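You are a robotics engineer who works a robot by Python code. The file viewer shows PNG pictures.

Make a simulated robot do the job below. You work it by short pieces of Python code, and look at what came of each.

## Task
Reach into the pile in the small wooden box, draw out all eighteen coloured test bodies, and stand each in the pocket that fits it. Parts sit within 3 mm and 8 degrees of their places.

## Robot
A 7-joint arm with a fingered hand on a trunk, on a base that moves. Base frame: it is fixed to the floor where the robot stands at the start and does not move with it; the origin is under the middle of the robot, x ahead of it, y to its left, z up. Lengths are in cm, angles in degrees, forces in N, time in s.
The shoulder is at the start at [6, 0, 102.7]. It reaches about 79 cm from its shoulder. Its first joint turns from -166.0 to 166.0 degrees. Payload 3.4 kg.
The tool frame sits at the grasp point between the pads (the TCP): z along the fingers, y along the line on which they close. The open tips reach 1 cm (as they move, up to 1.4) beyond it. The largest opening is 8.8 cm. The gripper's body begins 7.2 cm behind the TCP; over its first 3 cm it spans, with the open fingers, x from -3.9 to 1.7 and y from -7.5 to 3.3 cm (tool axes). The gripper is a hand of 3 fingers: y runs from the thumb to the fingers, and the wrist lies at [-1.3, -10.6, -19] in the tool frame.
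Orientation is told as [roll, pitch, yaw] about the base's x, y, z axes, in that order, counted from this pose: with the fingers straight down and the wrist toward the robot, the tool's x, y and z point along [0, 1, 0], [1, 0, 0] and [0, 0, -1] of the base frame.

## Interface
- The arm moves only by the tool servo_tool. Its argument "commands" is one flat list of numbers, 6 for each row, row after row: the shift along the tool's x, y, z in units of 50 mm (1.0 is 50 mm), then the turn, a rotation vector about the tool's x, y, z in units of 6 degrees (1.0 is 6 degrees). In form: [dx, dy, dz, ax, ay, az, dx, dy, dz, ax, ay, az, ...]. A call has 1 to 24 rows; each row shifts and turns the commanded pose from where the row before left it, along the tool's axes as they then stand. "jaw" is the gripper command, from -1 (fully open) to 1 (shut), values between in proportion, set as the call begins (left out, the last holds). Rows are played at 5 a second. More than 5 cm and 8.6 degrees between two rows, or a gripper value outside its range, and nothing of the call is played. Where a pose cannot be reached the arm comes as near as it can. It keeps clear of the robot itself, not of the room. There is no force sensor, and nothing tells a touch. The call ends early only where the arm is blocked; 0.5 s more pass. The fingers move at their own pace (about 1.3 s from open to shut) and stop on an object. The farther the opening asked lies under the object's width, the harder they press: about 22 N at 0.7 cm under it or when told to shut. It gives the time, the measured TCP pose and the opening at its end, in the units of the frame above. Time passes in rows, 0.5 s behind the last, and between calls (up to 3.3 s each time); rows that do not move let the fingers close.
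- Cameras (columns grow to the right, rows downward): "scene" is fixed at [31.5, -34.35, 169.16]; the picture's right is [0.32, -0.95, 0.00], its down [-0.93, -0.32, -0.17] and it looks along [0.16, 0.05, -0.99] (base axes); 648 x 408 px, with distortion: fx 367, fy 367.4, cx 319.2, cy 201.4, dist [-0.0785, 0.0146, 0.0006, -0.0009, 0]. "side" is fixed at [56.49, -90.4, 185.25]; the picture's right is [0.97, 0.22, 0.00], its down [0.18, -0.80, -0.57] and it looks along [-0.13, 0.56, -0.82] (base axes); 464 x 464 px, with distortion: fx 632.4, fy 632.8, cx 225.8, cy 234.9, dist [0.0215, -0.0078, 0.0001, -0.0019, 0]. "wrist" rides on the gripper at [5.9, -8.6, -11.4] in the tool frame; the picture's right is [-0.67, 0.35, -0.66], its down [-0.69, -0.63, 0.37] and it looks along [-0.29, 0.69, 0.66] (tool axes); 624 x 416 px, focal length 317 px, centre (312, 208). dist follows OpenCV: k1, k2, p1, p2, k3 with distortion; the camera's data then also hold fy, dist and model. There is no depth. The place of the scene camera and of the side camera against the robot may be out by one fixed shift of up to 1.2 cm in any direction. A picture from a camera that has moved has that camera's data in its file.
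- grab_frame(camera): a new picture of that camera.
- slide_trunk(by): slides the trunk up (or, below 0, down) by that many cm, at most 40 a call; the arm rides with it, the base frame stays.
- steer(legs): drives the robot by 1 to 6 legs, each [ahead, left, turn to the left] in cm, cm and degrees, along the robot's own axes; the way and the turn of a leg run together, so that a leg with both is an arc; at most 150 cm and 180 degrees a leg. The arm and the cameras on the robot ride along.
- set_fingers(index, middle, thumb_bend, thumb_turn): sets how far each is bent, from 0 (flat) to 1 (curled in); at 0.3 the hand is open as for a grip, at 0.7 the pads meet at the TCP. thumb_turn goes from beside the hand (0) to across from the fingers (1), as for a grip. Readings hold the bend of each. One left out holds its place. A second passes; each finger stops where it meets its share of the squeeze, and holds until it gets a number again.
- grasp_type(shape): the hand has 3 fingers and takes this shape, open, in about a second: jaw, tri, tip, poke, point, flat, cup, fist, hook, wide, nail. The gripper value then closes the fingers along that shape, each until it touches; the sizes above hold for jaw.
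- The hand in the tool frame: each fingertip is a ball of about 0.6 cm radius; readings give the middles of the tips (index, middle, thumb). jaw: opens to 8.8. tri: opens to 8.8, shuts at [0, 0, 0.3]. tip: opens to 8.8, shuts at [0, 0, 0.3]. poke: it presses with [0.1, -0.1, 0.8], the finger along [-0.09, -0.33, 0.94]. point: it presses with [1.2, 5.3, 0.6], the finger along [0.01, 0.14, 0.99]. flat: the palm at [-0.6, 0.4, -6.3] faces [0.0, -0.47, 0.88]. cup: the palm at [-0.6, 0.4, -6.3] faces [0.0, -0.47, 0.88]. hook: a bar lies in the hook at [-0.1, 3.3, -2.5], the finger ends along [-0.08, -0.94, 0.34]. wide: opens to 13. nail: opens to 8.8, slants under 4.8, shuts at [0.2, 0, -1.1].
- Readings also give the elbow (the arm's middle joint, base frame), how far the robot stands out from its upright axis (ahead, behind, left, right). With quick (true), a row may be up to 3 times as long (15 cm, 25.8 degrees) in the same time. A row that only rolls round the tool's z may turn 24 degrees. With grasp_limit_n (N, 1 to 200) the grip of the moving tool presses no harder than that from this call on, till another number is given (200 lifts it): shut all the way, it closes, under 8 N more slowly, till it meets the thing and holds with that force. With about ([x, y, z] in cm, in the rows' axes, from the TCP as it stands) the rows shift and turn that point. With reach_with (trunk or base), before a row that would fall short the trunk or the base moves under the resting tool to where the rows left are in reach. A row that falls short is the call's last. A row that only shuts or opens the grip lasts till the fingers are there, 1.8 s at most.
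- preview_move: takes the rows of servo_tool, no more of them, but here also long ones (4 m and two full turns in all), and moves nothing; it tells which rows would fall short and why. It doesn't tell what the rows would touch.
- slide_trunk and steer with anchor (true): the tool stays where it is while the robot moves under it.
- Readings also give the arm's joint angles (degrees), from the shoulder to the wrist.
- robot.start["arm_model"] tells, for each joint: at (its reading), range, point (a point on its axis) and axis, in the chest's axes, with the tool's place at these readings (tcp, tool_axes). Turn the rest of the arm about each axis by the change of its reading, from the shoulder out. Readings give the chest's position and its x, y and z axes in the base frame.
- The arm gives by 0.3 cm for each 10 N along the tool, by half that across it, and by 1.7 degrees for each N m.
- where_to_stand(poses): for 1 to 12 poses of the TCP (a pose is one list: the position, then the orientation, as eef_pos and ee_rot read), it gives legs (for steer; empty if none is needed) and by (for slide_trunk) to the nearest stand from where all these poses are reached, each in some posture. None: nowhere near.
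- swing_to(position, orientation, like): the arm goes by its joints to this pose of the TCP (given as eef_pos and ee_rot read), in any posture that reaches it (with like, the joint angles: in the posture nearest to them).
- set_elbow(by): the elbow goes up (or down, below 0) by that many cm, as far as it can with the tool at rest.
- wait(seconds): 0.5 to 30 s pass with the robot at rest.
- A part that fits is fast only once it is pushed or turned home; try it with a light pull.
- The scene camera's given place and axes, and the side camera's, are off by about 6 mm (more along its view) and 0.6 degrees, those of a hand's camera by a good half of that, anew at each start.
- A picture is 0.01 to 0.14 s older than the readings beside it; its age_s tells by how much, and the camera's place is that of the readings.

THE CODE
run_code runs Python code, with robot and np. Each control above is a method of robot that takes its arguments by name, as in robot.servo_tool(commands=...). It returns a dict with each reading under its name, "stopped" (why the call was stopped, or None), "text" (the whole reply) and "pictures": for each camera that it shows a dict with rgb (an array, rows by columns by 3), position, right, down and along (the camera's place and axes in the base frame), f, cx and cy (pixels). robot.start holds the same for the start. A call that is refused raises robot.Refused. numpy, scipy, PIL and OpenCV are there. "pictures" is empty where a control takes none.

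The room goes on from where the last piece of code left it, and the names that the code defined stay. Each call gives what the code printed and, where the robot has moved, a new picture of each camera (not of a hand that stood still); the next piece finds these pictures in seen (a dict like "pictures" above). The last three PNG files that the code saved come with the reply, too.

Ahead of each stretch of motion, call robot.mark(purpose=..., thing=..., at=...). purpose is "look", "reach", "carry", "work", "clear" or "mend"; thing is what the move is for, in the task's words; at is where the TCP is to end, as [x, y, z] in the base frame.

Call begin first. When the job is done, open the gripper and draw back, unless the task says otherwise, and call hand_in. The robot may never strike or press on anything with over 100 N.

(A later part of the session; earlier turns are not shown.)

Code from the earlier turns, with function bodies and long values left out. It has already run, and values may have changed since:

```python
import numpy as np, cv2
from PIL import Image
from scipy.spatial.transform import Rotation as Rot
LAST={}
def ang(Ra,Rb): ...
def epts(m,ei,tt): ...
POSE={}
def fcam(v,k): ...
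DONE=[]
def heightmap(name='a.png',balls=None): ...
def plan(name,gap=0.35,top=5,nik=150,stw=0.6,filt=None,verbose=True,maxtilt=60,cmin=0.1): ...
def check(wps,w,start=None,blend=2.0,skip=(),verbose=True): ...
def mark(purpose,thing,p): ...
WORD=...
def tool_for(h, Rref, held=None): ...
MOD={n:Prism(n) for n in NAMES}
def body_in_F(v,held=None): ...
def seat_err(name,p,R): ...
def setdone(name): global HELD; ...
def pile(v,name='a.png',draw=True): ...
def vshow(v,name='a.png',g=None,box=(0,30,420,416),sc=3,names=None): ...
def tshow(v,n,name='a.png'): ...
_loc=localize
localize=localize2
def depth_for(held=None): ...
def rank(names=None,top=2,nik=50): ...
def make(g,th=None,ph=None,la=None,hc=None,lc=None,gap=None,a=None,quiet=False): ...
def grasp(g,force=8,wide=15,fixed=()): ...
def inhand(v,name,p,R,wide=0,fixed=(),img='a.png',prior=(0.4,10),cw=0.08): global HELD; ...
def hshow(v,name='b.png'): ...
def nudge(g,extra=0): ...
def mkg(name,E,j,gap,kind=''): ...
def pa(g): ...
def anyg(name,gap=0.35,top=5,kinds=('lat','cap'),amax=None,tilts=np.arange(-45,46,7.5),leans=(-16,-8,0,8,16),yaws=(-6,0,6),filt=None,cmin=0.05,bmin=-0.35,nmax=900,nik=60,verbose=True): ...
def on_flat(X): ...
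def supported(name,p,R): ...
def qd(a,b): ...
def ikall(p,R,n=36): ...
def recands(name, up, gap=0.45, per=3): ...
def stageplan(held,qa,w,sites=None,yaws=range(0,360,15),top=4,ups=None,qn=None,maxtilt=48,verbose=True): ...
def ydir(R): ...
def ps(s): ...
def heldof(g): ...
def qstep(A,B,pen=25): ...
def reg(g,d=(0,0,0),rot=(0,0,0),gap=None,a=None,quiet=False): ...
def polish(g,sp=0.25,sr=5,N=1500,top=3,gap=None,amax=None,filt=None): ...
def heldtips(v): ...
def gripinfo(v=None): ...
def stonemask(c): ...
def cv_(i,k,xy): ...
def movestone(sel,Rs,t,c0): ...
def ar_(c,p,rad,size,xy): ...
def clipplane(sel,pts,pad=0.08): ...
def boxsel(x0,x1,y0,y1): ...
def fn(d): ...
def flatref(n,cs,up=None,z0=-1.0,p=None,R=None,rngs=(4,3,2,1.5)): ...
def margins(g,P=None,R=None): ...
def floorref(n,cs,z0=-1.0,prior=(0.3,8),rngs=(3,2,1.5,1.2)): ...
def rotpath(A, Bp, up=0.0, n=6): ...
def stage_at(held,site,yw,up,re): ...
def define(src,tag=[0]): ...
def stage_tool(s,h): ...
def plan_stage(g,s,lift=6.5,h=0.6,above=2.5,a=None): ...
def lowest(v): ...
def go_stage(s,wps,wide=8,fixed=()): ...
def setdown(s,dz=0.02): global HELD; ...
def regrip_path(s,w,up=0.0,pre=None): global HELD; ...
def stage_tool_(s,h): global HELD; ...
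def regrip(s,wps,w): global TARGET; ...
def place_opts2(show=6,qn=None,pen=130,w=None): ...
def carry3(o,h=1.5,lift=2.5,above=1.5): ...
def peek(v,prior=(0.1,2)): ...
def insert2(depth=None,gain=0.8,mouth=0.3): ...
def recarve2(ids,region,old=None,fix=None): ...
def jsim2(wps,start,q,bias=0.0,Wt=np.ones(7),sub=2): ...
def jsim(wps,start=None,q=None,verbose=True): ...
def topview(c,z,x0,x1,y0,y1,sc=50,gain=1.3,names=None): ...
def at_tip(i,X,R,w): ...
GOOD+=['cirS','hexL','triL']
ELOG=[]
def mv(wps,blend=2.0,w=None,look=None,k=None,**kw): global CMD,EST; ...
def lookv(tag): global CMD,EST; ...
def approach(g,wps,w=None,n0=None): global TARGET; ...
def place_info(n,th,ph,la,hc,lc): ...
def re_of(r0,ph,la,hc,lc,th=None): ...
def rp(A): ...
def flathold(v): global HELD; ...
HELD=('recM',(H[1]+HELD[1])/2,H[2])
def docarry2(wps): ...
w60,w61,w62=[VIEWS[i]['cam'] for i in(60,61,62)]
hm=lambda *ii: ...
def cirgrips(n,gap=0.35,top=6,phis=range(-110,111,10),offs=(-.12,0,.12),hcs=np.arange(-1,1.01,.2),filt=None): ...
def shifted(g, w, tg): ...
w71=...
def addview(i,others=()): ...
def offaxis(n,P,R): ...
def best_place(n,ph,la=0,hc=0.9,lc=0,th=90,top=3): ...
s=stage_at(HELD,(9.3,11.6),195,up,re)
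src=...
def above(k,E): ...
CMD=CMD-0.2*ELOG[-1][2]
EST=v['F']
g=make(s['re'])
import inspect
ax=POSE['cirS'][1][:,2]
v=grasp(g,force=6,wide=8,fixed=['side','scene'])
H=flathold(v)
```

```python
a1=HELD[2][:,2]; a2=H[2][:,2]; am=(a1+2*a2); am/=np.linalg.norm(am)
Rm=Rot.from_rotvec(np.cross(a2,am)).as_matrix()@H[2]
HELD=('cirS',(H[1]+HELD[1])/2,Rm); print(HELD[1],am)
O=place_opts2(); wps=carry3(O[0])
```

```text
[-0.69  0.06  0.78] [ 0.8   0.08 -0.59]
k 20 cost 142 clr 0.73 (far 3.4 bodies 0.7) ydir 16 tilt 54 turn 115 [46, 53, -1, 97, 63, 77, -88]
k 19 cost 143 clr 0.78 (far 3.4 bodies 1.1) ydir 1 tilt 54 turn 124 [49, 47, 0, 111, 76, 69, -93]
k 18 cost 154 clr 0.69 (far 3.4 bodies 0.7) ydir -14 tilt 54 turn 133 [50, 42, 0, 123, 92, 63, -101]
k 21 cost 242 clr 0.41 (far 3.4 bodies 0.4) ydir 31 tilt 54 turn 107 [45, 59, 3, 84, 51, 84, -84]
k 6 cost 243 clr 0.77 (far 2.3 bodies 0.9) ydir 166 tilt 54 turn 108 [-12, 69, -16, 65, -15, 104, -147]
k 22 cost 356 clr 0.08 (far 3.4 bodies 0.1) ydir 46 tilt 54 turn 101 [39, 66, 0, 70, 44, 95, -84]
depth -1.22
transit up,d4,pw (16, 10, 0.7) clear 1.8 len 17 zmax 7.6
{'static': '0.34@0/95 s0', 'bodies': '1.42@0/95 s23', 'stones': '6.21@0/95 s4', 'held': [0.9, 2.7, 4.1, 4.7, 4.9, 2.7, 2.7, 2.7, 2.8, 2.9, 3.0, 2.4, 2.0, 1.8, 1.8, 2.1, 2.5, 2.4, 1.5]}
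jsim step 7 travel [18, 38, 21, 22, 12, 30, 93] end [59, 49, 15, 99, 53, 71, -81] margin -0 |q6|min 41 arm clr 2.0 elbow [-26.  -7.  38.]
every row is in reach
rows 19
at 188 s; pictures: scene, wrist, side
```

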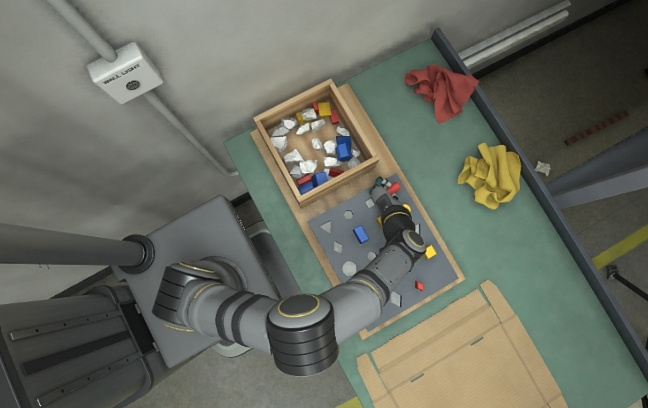

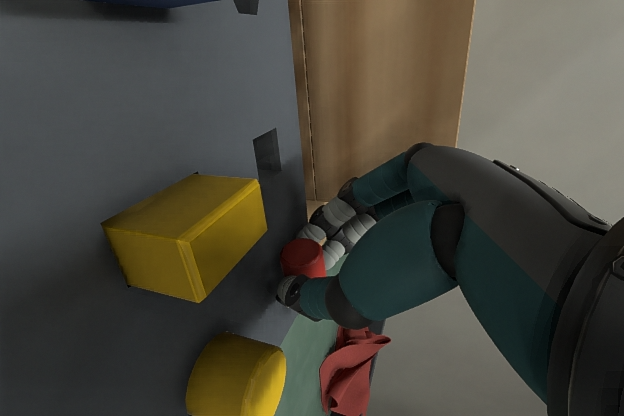

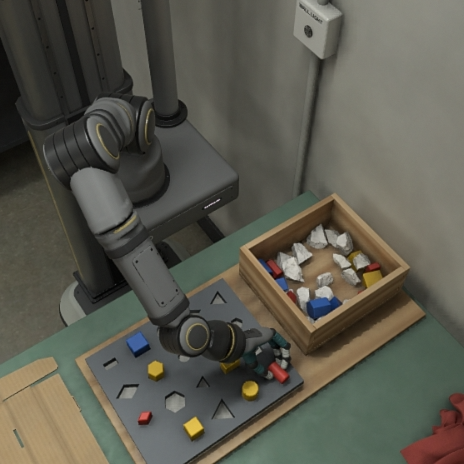

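```python
wps=carry3(O[1]); v=docarry2(wps)
```

```text
transit up,d4,pw (8, 0, 0.7) clear 1.5 len 17 zmax 6.5
{'static': '0.34@0/100 s0', 'bodies': '1.42@0/100 s23', 'stones': '6.21@0/100 s4', 'held': [0.9, 2.7, 2.7, 2.1, 2.1, 2.1, 2.3, 2.4, 1.7, 1.5, 1.5, 1.6, 1.9, 2.5, 2.2, 2.1, 2.3, 2.7, 2.4, 1.5]}
jsim step 7 travel [22, 21, 18, 12, 22, 21, 87] end [67, 44, 19, 113, 64, 60, -86] margin -0 |q6|min 41 arm clr 2.0 elbow [-29.  -7.  40.]
every row is in reach
rows 20
rows 20 t 192.6 at [-3.28 -0.29  4.23] err [-0.04 -0.08 -0.08] deg 0.31 w 1.37 q [66, 44, 19, 112, 63, 60, -86]
loc n=409/426 F [-3.3  -0.29  4.34] vs reading [-0.07 -0.03  0.09] sd [0.01 0.01 0.02]
view 78 true-est [-0.05 -0.07  0.03] true-CMD [-0.   -0.1   0.04]
peek shift [ 0.1  -0.03  0.11] rot [-1.04  5.74 -0.94] [(65, 124)] median px 0.63
cirS foot off [-0.06 -0.07] foot z 1.53 tilt 0.1 yaw 0.0
at 193 s; pictures: scene, wrist, side, b.png
```

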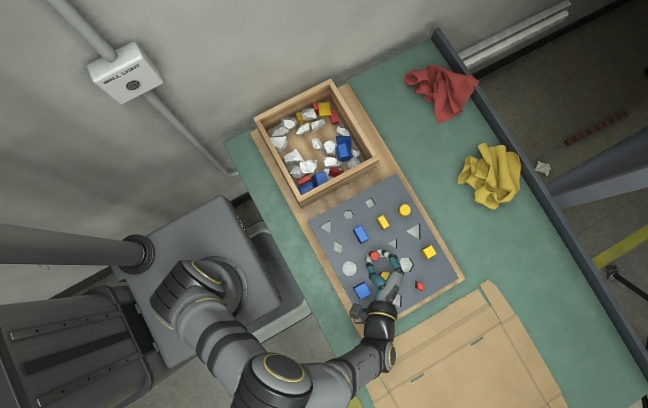

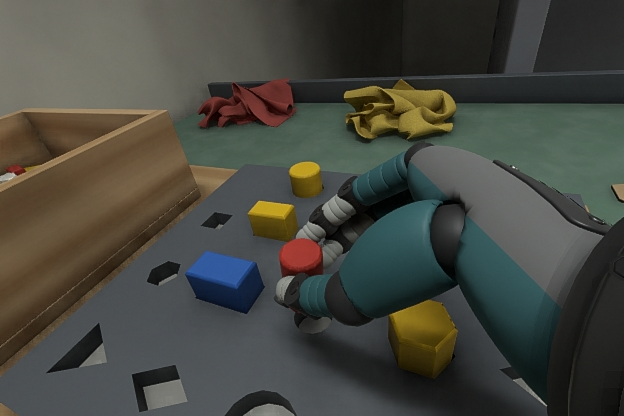

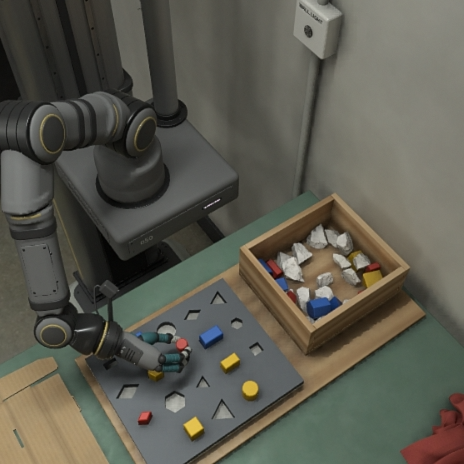

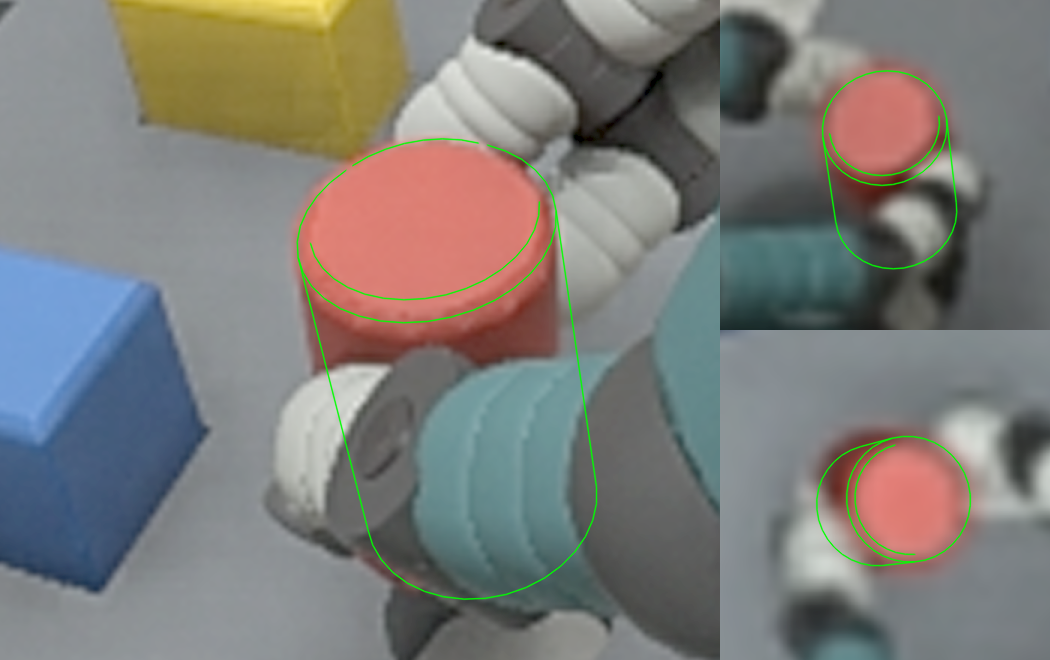

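```python
H0=HELD
print(heldtips(v).round(2).tolist(), LAST['width'])
inhand(v,'cirS',H0[1],H0[2],wide=10,cw=0.15,prior=(0.25,12),fixed=['side','scene']); gripinfo(v)
seat_err('cirS',*body_in_F(v)); hshow(v)
```

```text
[[0.5, 1.65, 0.3], [-0.9, 1.65, 0.28], [0.0, -1.48, 0.22]] 1.37
inhand [-0.61  0.1   0.95] shift [0.09 0.04 0.17] rot [-1.61  6.44 -2.36] [(67, 124), (30, 126), (45, 126)] gaps [-0.08  0.07 -0.01]
tips in body [[0.09, 1.54, 1.29], [1.04, 1.33, 0.28], [-0.27, -1.59, 0.9]] axis in tool [ 0.73  0.03 -0.68] tips [[0.55, 1.38, 0.35], [-0.9, 1.3, 0.32], [0.03, -1.52, 0.34]]
cirS foot off [0.06 0.32] foot z 1.52 tilt 7.0 yaw 0.0
at 193 s; pictures: a.png, b.png
```

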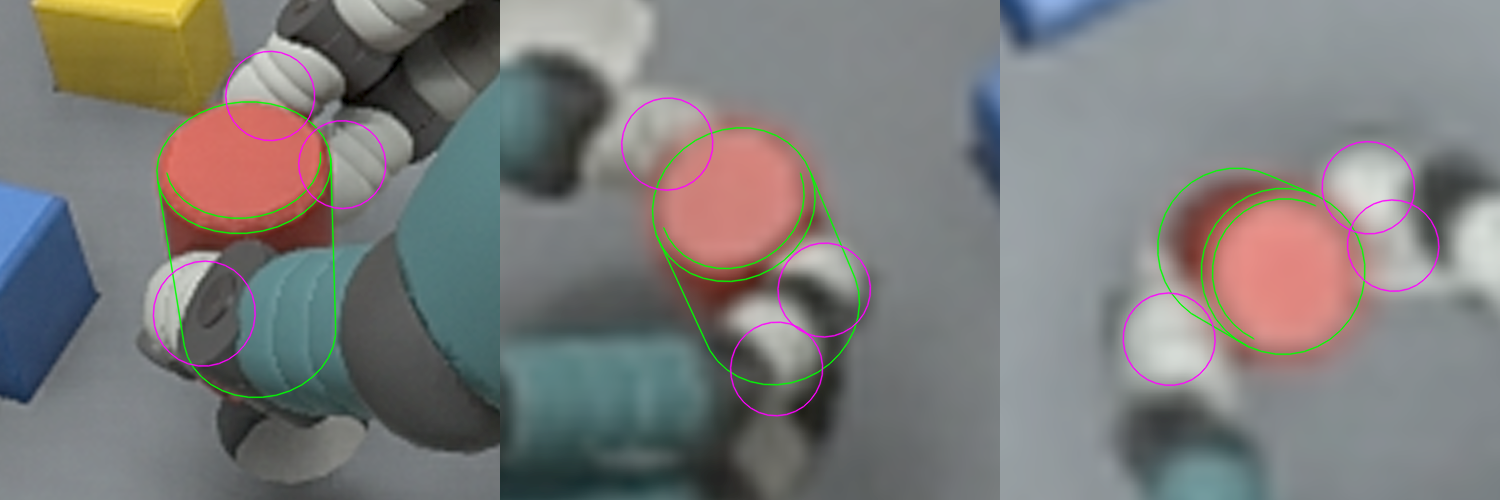

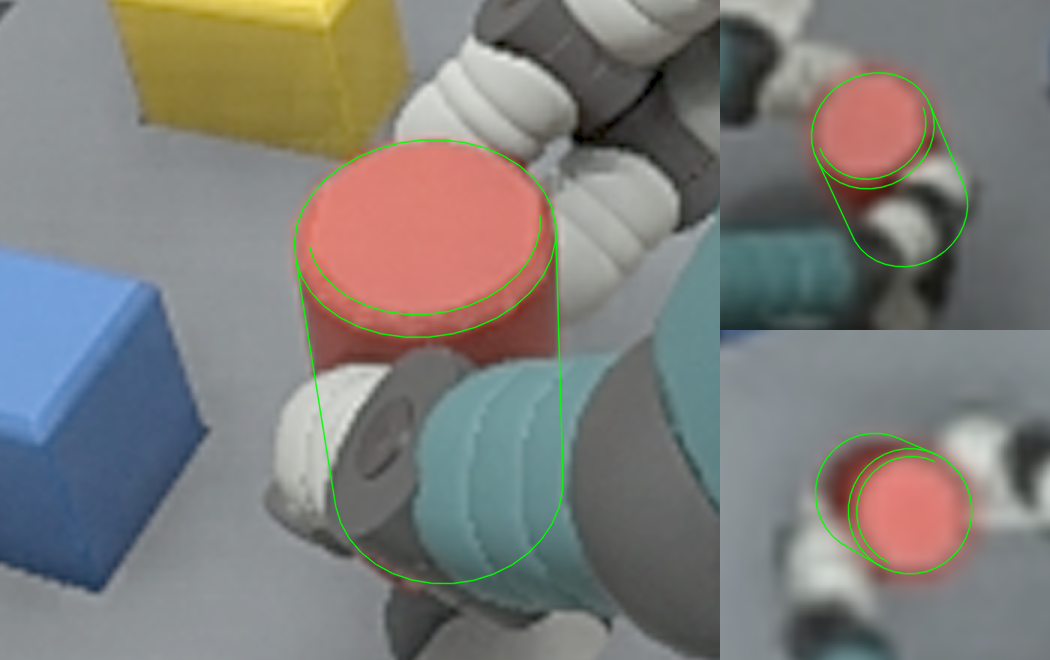

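```python
print({k:LAST[k] for k in LAST if 'tip' in k or 'bend' in k})
P1,R1=tool_for(0.25,EST[1]); print('corr',P1-EST[0],'%.1f deg'%ang(R1,EST[1]), 'tilt',np.degrees(np.arccos(-R1[2,2])))
P2,_=tool_for(depth_for(),EST[1]); check([(P1,R1,0.6),(P2,R1,0.5)],LAST['width'],blend=1)
v=mv([(P1,R1,0.6)],blend=1,look='mouth cirS'); H1=HELD; peek(v)
inhand(v,'cirS',H1[1],H1[2],wide=6,cw=0.15,prior=(0.15,6),fixed=['side','scene'],img=None); gripinfo(v)
seat_err('cirS',*body_in_F(v)); hshow(v)
```

```text
{'bend': [0.63, 0.64, 0.64, 1.0], 'fingertips': [[0.55, 1.38, 0.35], [-0.9, 1.3, 0.32], [0.03, -1.52, 0.34]]}
corr [ 0.06  0.   -1.21] 7.0 deg tilt 47.065790102740614
{'static': '0.27@29/30 s1', 'bodies': '1.76@29/30 s26', 'stones': '20.52@24/30 s0', 'held': [1.0, 0.5, 0.0, -0.4, -0.9, -1.2]}
rows 3 t 193.6 at [-3.31 -0.13  3.06] err [-0.08  0.15 -0.07] deg 0.20 w 1.37 q [64, 42, 19, 114, 63, 54, -87]
loc n=372/384 F [-3.35 -0.26  3.13] vs reading [ 0.01 -0.    0.03] sd [0.01 0.01 0.02]
view 79 true-est [-0.12  0.03  0.  ] true-CMD [-0.12 -0.06  0.04]
peek shift [ 0.   -0.04 -0.02] rot [ 0.22 -0.03  0.84] [(65, 124)] median px 0.14
inhand [-0.6   0.07  0.94] shift [ 0.   -0.03 -0.01] rot [ 9.36  0.67 -7.92] [(65, 122), (25, 126), (31, 124)] gaps [-0.06  0.09 -0.02]
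tips in body [[0.42, 1.5, 1.3], [1.31, 1.1, 0.29], [-0.6, -1.48, 0.87]] axis in tool [ 0.73  0.04 -0.68] tips [[0.55, 1.38, 0.35], [-0.9, 1.3, 0.32], [0.03, -1.52, 0.34]]
cirS foot off [-0.16  0.04] foot z 0.26 tilt 0.6 yaw 0.0
at 194 s; pictures: scene, wrist, side, b.png
```

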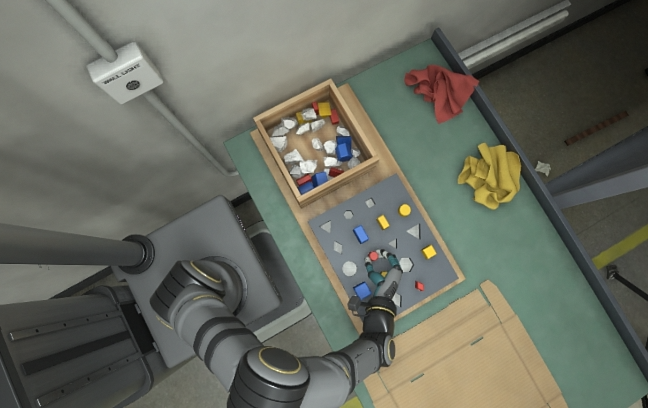

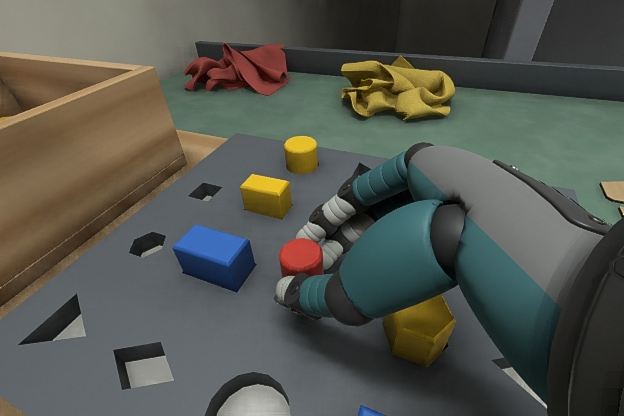

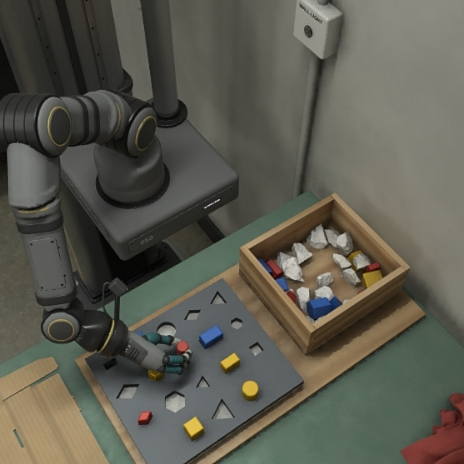

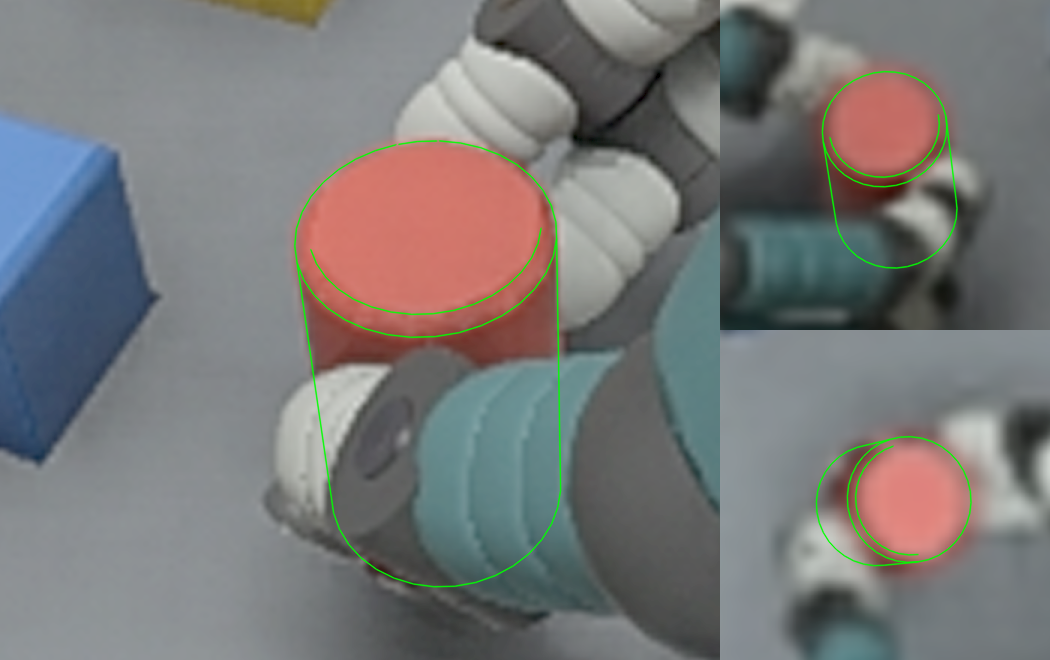

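```python
P1,R1=tool_for(0.15,EST[1]); P2,_=tool_for(depth_for(),EST[1]); print(P1-EST[0],depth_for())
wps=[(P1,R1,0.2),(P2,R1,0.5)]
v=mv(wps,blend=1,look='in cirS'); peek(v); seat_err('cirS',*body_in_F(v)); hshow(v)
```

```text
[ 0.13 -0.02 -0.11] -1.22
rows 5 t 195.1 at [-2.88 -0.22  1.63] err [ 0.34  0.06 -0.03] deg 0.16 w 1.38 q [64, 45, 19, 113, 64, 52, -89]
loc n=357/377 F [-3.08 -0.29  1.63] vs reading [-0.2  -0.02  0.  ] sd [0.01 0.01 0.02]
view 80 true-est [ 0.14 -0.01 -0.02] true-CMD [ 0.04 -0.06  0.  ]
peek shift [ 0.02 -0.    0.03] rot [0.85 1.32 0.4 ] [(60, 124)] median px 0.17
cirS foot off [ 0.14 -0.01] foot z -1.24 tilt 0.1 yaw 0.0
at 195 s; pictures: scene, wrist, side, b.png
```

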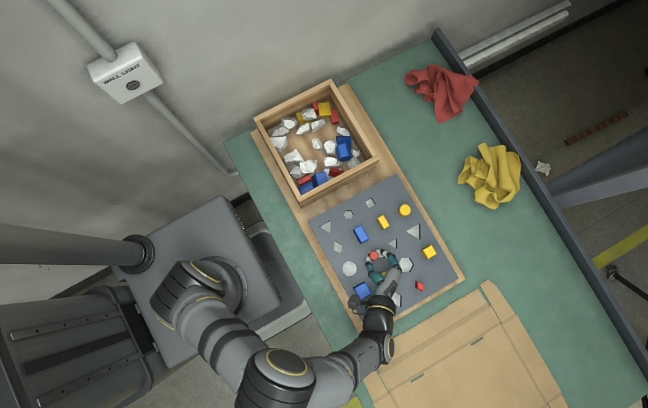

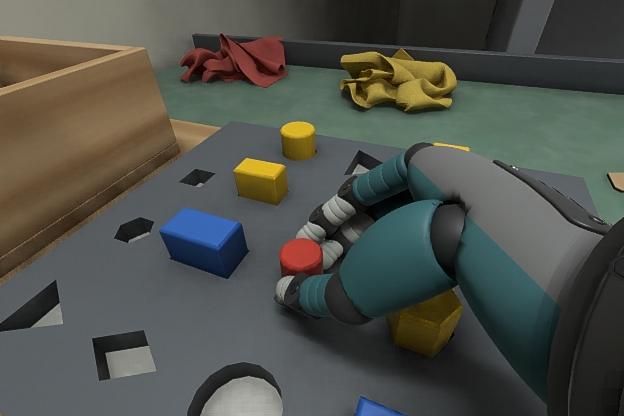

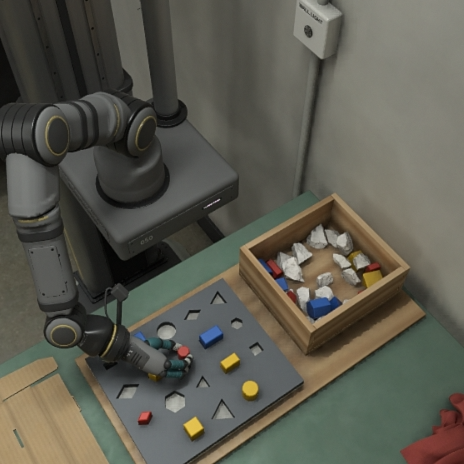

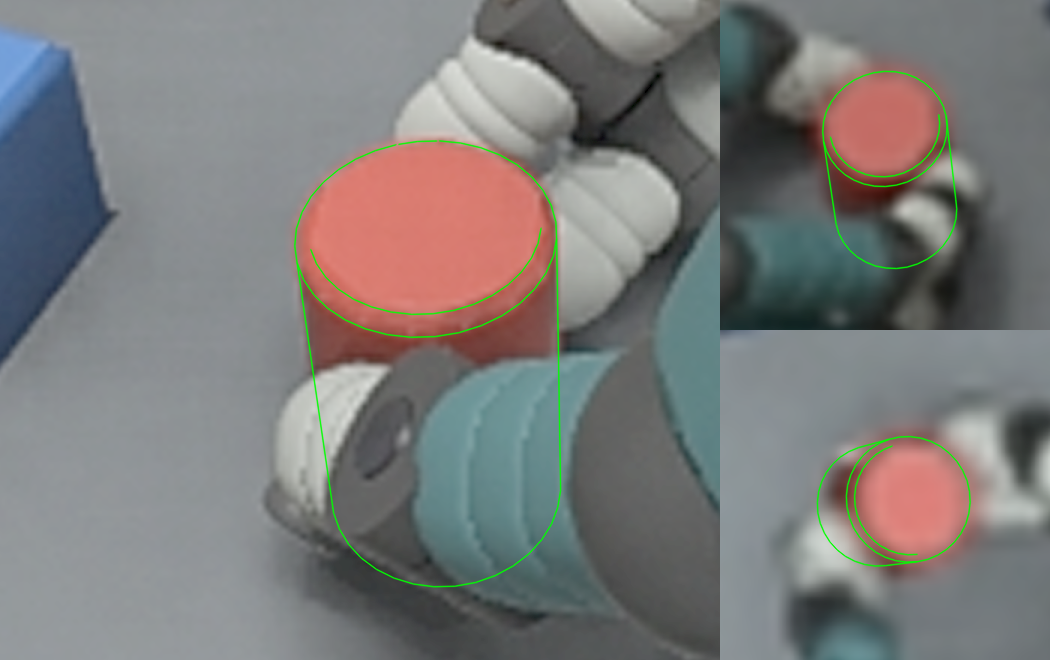

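```python
setdone('cirS'); FIX=[fcam(v,'side'),fcam(v,'scene')]
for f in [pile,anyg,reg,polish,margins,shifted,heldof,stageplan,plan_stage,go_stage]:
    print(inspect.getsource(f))
print(GOOD)
```

```text
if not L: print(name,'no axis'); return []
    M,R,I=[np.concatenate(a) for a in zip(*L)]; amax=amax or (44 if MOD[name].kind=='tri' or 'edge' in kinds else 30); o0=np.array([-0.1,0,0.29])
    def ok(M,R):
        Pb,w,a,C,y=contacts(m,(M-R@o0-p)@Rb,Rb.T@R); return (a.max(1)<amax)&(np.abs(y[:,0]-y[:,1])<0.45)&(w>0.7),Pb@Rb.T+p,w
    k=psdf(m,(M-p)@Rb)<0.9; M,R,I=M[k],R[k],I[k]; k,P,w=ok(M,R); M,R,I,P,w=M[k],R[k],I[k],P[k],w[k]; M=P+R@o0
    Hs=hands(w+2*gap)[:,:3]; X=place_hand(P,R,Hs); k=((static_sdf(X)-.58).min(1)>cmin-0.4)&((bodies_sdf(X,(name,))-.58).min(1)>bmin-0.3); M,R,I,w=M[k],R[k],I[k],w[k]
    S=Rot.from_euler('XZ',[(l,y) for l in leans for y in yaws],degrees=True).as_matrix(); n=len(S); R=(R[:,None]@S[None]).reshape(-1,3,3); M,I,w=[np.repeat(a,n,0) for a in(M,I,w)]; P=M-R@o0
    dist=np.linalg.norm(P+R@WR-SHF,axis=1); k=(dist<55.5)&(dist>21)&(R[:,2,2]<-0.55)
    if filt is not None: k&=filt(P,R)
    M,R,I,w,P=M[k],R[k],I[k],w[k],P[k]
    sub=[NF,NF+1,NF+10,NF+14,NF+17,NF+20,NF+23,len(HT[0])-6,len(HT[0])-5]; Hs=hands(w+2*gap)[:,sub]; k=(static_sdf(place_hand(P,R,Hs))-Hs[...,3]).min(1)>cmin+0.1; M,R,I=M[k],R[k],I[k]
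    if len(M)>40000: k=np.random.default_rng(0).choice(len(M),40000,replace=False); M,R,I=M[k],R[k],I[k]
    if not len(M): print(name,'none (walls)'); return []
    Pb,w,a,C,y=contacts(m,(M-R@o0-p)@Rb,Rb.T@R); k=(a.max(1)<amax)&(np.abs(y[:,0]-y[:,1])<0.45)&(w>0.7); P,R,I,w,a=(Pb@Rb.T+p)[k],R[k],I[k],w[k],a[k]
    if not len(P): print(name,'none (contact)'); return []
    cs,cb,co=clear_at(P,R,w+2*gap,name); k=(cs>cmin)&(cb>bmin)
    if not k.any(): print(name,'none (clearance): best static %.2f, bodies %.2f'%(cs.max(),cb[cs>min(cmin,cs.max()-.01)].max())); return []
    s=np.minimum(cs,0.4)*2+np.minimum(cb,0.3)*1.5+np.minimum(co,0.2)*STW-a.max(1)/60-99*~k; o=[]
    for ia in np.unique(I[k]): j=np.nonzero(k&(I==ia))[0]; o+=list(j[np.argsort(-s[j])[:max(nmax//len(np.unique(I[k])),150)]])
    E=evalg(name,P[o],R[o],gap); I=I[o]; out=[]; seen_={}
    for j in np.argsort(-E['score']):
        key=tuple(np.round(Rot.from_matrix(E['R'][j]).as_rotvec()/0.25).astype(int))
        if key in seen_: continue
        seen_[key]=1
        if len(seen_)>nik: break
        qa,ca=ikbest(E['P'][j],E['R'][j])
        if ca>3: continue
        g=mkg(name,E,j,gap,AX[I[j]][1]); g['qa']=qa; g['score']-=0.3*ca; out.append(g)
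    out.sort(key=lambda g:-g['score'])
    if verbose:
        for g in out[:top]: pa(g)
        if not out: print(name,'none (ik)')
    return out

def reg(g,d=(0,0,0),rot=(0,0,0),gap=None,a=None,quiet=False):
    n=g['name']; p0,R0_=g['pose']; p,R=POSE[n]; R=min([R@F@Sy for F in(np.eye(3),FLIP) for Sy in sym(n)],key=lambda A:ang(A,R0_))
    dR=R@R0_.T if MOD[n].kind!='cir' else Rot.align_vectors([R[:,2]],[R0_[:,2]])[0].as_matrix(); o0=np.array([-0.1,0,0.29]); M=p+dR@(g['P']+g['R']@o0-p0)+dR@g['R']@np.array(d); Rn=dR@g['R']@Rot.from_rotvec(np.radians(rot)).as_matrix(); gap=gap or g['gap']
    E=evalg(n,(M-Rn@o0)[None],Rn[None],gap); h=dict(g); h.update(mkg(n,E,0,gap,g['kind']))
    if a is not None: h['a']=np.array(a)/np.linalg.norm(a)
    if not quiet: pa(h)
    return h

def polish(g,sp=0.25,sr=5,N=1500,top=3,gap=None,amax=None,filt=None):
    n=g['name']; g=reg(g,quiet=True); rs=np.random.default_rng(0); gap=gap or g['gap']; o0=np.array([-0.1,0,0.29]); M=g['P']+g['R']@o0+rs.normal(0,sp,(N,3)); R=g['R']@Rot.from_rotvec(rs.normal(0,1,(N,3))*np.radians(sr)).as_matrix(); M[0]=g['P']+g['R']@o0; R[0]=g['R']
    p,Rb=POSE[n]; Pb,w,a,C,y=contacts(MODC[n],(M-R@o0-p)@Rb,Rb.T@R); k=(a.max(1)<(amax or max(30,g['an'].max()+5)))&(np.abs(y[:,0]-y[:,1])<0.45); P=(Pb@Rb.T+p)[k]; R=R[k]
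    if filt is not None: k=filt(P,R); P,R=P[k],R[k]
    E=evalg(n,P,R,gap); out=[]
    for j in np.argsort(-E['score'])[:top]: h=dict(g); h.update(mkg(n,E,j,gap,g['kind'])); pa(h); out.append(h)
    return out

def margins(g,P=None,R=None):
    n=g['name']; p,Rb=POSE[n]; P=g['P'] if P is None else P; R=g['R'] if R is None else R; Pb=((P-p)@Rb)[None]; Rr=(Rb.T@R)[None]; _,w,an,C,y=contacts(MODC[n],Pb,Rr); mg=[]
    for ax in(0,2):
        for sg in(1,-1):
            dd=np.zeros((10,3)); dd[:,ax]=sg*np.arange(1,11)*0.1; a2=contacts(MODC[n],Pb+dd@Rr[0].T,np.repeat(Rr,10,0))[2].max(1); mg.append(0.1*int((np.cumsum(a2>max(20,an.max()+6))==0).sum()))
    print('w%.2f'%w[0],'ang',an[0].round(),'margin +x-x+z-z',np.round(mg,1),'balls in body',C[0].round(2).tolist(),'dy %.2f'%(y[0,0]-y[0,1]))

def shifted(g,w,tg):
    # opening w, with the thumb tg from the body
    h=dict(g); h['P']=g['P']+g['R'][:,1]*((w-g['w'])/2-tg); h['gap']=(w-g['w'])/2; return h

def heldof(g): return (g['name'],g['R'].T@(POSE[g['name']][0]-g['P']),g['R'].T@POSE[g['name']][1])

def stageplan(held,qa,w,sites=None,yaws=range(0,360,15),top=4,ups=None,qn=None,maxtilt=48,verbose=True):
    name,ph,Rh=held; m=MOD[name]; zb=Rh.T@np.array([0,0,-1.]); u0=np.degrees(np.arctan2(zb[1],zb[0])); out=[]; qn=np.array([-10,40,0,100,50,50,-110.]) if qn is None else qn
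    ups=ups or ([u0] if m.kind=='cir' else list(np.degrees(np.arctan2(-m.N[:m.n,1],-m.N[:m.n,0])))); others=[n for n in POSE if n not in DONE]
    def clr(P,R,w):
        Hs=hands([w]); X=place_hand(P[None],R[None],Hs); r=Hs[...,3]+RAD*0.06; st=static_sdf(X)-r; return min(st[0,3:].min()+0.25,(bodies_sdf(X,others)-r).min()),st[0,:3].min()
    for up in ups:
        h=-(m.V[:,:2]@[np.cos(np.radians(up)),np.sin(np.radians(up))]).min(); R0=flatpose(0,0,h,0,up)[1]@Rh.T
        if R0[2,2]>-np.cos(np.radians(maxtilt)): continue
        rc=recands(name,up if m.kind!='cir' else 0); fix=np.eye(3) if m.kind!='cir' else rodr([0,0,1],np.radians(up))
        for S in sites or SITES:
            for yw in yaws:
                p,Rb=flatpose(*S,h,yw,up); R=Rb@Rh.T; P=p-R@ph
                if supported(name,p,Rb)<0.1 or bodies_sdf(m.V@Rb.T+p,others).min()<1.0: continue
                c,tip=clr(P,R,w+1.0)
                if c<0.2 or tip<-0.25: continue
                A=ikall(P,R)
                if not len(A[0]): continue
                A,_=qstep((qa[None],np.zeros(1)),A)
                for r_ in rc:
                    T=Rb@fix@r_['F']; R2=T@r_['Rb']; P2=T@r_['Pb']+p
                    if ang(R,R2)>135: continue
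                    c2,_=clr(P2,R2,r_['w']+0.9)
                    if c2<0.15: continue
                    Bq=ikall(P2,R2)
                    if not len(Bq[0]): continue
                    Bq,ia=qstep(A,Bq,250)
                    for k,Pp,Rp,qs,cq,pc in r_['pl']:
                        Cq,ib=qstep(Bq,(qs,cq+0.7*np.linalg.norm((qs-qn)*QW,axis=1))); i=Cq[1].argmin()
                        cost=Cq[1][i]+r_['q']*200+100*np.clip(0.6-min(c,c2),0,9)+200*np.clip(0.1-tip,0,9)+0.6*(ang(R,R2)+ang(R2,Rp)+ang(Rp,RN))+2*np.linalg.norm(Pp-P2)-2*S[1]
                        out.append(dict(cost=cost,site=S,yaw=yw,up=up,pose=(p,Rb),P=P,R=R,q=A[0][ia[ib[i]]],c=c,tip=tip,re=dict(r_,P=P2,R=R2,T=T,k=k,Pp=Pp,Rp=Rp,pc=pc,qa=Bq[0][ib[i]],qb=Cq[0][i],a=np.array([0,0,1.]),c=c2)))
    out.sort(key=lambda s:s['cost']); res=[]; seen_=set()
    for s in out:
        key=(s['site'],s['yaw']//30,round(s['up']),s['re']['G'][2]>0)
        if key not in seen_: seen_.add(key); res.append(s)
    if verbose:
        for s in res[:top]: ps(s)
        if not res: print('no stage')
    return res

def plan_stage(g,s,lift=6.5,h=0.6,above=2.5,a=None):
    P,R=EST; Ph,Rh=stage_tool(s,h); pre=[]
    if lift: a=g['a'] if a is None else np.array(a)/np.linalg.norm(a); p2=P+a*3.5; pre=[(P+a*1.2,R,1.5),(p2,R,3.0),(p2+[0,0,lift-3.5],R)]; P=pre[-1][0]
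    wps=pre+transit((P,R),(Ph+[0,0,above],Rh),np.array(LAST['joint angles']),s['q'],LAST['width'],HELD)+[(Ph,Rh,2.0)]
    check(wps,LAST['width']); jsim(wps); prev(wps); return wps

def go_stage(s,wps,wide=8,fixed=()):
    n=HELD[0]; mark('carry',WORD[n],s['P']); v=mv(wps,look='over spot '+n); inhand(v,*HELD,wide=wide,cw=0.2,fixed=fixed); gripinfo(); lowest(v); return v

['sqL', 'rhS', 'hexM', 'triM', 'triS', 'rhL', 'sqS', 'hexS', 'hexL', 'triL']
at 195 s; pictures: none, as the robot has not moved
```

```python
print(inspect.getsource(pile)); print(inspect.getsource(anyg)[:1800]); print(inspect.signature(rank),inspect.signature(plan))
heightmap('b.png')
Image.fromarray(np.concatenate([topview(w71,0.8,-12,8,19.5,42,sc=36),topview(w62,0.8,-12,8,19.5,42,sc=36)],1)).save('c.png')
for n in POSE:
    if n not in DONE: print(n,POSE[n][0],'axis',POSE[n][1][:,2])
```

```text
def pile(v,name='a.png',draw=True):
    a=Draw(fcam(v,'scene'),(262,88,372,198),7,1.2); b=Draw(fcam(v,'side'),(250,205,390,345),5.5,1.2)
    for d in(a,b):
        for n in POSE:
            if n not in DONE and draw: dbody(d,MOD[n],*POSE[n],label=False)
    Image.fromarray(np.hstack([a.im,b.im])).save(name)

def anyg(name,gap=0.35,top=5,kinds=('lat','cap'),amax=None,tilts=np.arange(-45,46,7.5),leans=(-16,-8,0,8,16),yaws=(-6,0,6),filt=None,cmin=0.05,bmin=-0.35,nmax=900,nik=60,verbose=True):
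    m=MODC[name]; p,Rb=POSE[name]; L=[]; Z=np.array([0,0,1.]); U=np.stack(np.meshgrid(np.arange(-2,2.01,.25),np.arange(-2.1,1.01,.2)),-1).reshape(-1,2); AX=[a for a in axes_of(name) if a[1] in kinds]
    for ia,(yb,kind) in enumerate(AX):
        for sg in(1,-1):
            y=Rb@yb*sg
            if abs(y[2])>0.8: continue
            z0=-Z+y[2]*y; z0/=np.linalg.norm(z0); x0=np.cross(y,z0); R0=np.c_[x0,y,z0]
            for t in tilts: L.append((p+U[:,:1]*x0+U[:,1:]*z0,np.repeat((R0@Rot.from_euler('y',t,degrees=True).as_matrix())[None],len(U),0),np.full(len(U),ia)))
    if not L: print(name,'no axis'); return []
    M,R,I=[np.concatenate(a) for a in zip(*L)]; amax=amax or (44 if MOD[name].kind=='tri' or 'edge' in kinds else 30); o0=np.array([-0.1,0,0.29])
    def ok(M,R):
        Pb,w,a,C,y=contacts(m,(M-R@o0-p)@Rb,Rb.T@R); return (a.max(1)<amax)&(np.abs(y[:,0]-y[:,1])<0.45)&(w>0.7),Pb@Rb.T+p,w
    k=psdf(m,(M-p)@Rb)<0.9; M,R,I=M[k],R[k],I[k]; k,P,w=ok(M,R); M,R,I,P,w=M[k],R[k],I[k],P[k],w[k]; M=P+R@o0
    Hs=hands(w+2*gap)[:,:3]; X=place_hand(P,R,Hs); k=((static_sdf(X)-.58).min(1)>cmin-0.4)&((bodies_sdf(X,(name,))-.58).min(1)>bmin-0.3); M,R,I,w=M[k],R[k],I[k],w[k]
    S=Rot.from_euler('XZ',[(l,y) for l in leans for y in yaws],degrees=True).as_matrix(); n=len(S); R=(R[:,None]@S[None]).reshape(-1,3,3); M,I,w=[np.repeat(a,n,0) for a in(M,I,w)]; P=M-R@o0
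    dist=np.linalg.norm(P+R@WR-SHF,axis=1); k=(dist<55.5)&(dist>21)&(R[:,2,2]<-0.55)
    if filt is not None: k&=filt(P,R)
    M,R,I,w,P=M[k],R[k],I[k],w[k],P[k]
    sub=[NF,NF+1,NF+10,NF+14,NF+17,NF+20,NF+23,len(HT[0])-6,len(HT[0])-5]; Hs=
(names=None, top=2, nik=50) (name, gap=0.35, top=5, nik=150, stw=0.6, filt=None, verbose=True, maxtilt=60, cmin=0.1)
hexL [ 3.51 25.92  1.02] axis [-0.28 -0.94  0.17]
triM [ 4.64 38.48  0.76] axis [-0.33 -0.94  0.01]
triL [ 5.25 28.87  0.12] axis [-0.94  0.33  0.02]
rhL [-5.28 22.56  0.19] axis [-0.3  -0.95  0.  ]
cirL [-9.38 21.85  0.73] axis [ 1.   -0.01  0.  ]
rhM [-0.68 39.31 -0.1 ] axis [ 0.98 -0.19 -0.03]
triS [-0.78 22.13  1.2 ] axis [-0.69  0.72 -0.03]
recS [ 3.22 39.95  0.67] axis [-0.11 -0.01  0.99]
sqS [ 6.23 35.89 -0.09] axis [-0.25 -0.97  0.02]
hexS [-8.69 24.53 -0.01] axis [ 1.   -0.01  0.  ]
at 195 s; pictures: b.png, c.png
```

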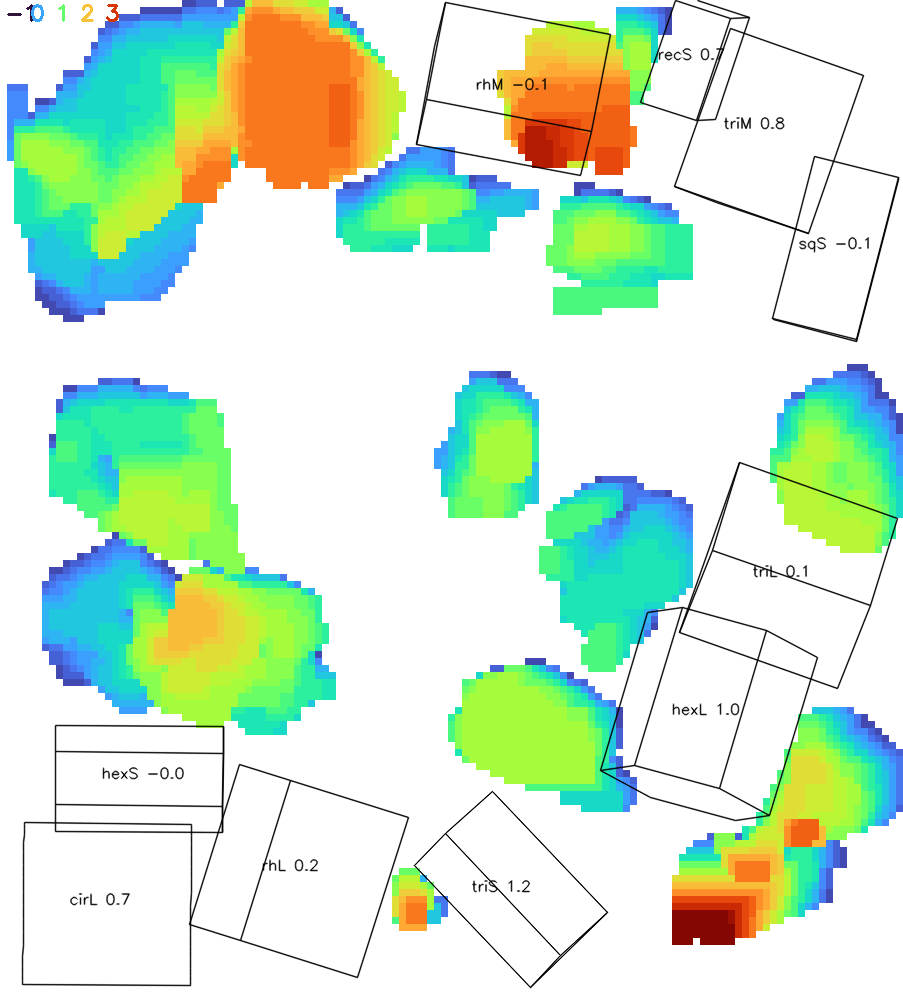

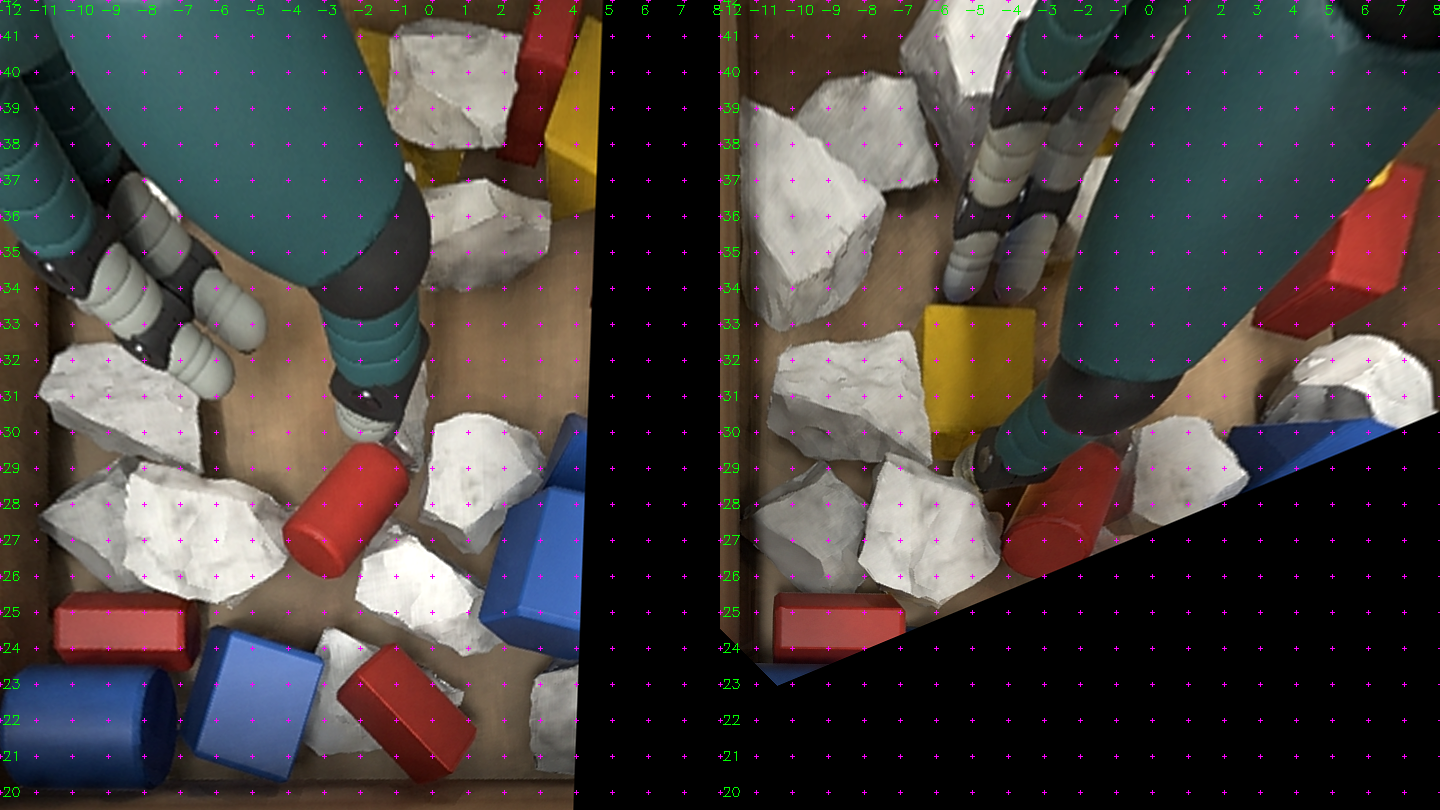

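```python
import time
t0=time.time(); REM=[n for n in POSE if n not in DONE]; AG={}
for n in REM:
    print('==',n)
    AG[n]=anyg(n,top=3,kinds=('lat','cap','edge') if n.startswith('tri') else ('lat','cap'))
print(time.time()-t0)
```

```text
== hexL
hexL cap s0.69 P [ 3.24 26.35  2.76] w3.23 ang [0, 0, 0] 14 clr [ 1.49 -0.29  0.92  0.28] ydir73 tilt7 lean-10 axis [ 0. -1.  0.] [-2, 31, 13, 107, 32, 27, -91]
hexL cap s0.63 P [ 3.2  26.36  2.74] w3.23 ang [0, 0, 0] 22 clr [ 1.89 -0.26  0.86  0.27] ydir73 tilt15 lean-10 axis [ 0. -1.  0.] [-2, 28, 14, 113, 37, 18, -99]
hexL cap s0.62 P [ 2.45 26.31  1.99] w3.39 ang [17, 17, 2] 22 clr [0.72 0.09 0.16 0.27] ydir-91 tilt-44 lean3 axis [-0.1   0.96 -0.28] [-41, 43, 4, 108, -71, 66, -156]
== triM
triM edge s-1.08 P [ 4.44 36.95  1.15] w2.61 ang [8, 0, 1] 25 clr [ 0.31 -0.19 -0.97  0.39] ydir161 tilt35 lean-18 axis [ 0.79 -0.   -0.62] [17, 62, 51, 85, -8, 49, -159]
triM edge s-1.24 P [ 4.46 36.94  1.15] w2.58 ang [20, 6, 9] 38 clr [ 0.25  0.01 -0.94  0.22] ydir166 tilt33 lean-22 axis [ 0.78  0.08 -0.62] [16, 61, 51, 84, -11, 50, -160]
triM edge s-1.35 P [ 4.37 37.    1.36] w2.49 ang [26, 6, 29] 57 clr [ 0.41 -0.04 -0.94  0.37] ydir166 tilt26 lean-21 axis [ 0.85  0.09 -0.51] [5, 55, 39, 81, -3, 54, -157]
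== triL
triL none (clearance): best static 1.96, bodies -0.47
== rhL
rhL lat s-0.45 P [-4.87 22.37  1.3 ] w2.38 ang [10, 10, 10] 32 clr [ 0.33 -0.03 -0.61  0.22] ydir157 tilt-9 lean17 axis [ 0.99 -0.09  0.13] [-6, 61, 6, 69, 16, 101, -147]
rhL lat s-0.57 P [-4.86 22.37  1.29] w2.34 ang [8, 8, 8] 33 clr [ 0.5  -0.14 -0.72  0.2 ] ydir164 tilt-7 lean18 axis [0.99 0.02 0.13] [-8, 62, 6, 67, 14, 103, -152]
rhL lat s-0.59 P [-4.83 22.62  1.3 ] w2.49 ang [17, 17, 17] 17 clr [ 0.78 -0.2  -0.8   0.16] ydir159 tilt-8 lean9 axis [ 0.99 -0.07  0.12] [-7, 54, 7, 77, 14, 92, -147]
== cirL
cirL none (walls)
== rhM
rhM cap s-0.51 P [-0.87 38.6   0.8 ] w3.26 ang [8, 8, 8] 29 clr [ 0.42  0.42 -1.41  0.35] ydir165 tilt30 lean-5 axis [-0.   -0.99  0.14] [6, 58, 39, 82, 9, 60, -160]
rhM cap s-0.52 P [-0.86 38.63  0.63] w3.28 ang [8, 8, 6] 17 clr [ 0.32  0.38 -1.46  0.28] ydir166 tilt22 lean-6 axis [-0.   -0.99  0.14] [-7, 55, 25, 77, 16, 66, -158]
rhM cap s-0.62 P [-0.85 38.66  0.65] w3.28 ang [8, 8, 7] 20 clr [ 0.35  0.42 -1.58  0.26] ydir167 tilt15 lean-6 axis [-0.   -0.99  0.14] [-19, 55, 10, 71, 22, 72, -156]
== triS
triS lat s-0.11 P [-0.89 22.29  2.12] w0.85 ang [38, 38, 23] 38 clr [ 0.44  0.26 -0.44  0.44] ydir41 tilt22 lean-1 axis [ 0.93 -0.05 -0.36] [7, 20, 27, 137, 34, -19, -69]
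triS lat s-0.24 P [-1.35 22.8   2.17] w0.86 ang [38, 38, 24] 38 clr [ 0.45  0.45 -0.6   0.5 ] ydir37 tilt8 lean-1 axis [ 0.99 -0.12 -0.1 ] [33, 26, 48, 134, 45, -10, -80]
triS lat s-0.24 P [-1.21 22.64  2.15] w0.83 ang [38, 38, 22] 38 clr [ 0.48  0.62 -0.58  0.46] ydir42 tilt15 lean-2 axis [ 0.97 -0.03 -0.23] [11, 19, 27, 135, 17, -10, -52]
== recS
recS lat s-0.51 P [ 2.91 39.51  2.47] w1.16 ang [8, 3, 0] 33 clr [ 0.41 -0.28 -0.48  0.36] ydir-19 tilt-22 lean6 axis [ 0.34 -0.   -0.94] [-38, 34, 5, 114, 71, -30, -13]
recS lat s-0.56 P [ 2.88 39.52  2.26] w1.18 ang [3, 10, 10] 23 clr [ 0.5  -0.19 -0.74  0.36] ydir-16 tilt-21 lean16 axis [ 0.33  0.17 -0.93] [-38, 37, 7, 117, 60, -42, -6]
recS lat s-0.59 P [ 2.98 39.75  2.46] w1.15 ang [11, 6, 6] 35 clr [ 0.33 -0.21 -0.46  0.3 ] ydir-13 tilt-22 lean8 axis [ 0.34  0.04 -0.94] [-35, 34, 6, 116, 61, -30, -9]
== sqS
sqS none (clearance): best static 0.23, bodies -0.45
== hexS
hexS none (clearance): best static 0.33, bodies -0.94
27.928425550460815
at 195 s; pictures: none, as the robot has not moved
```

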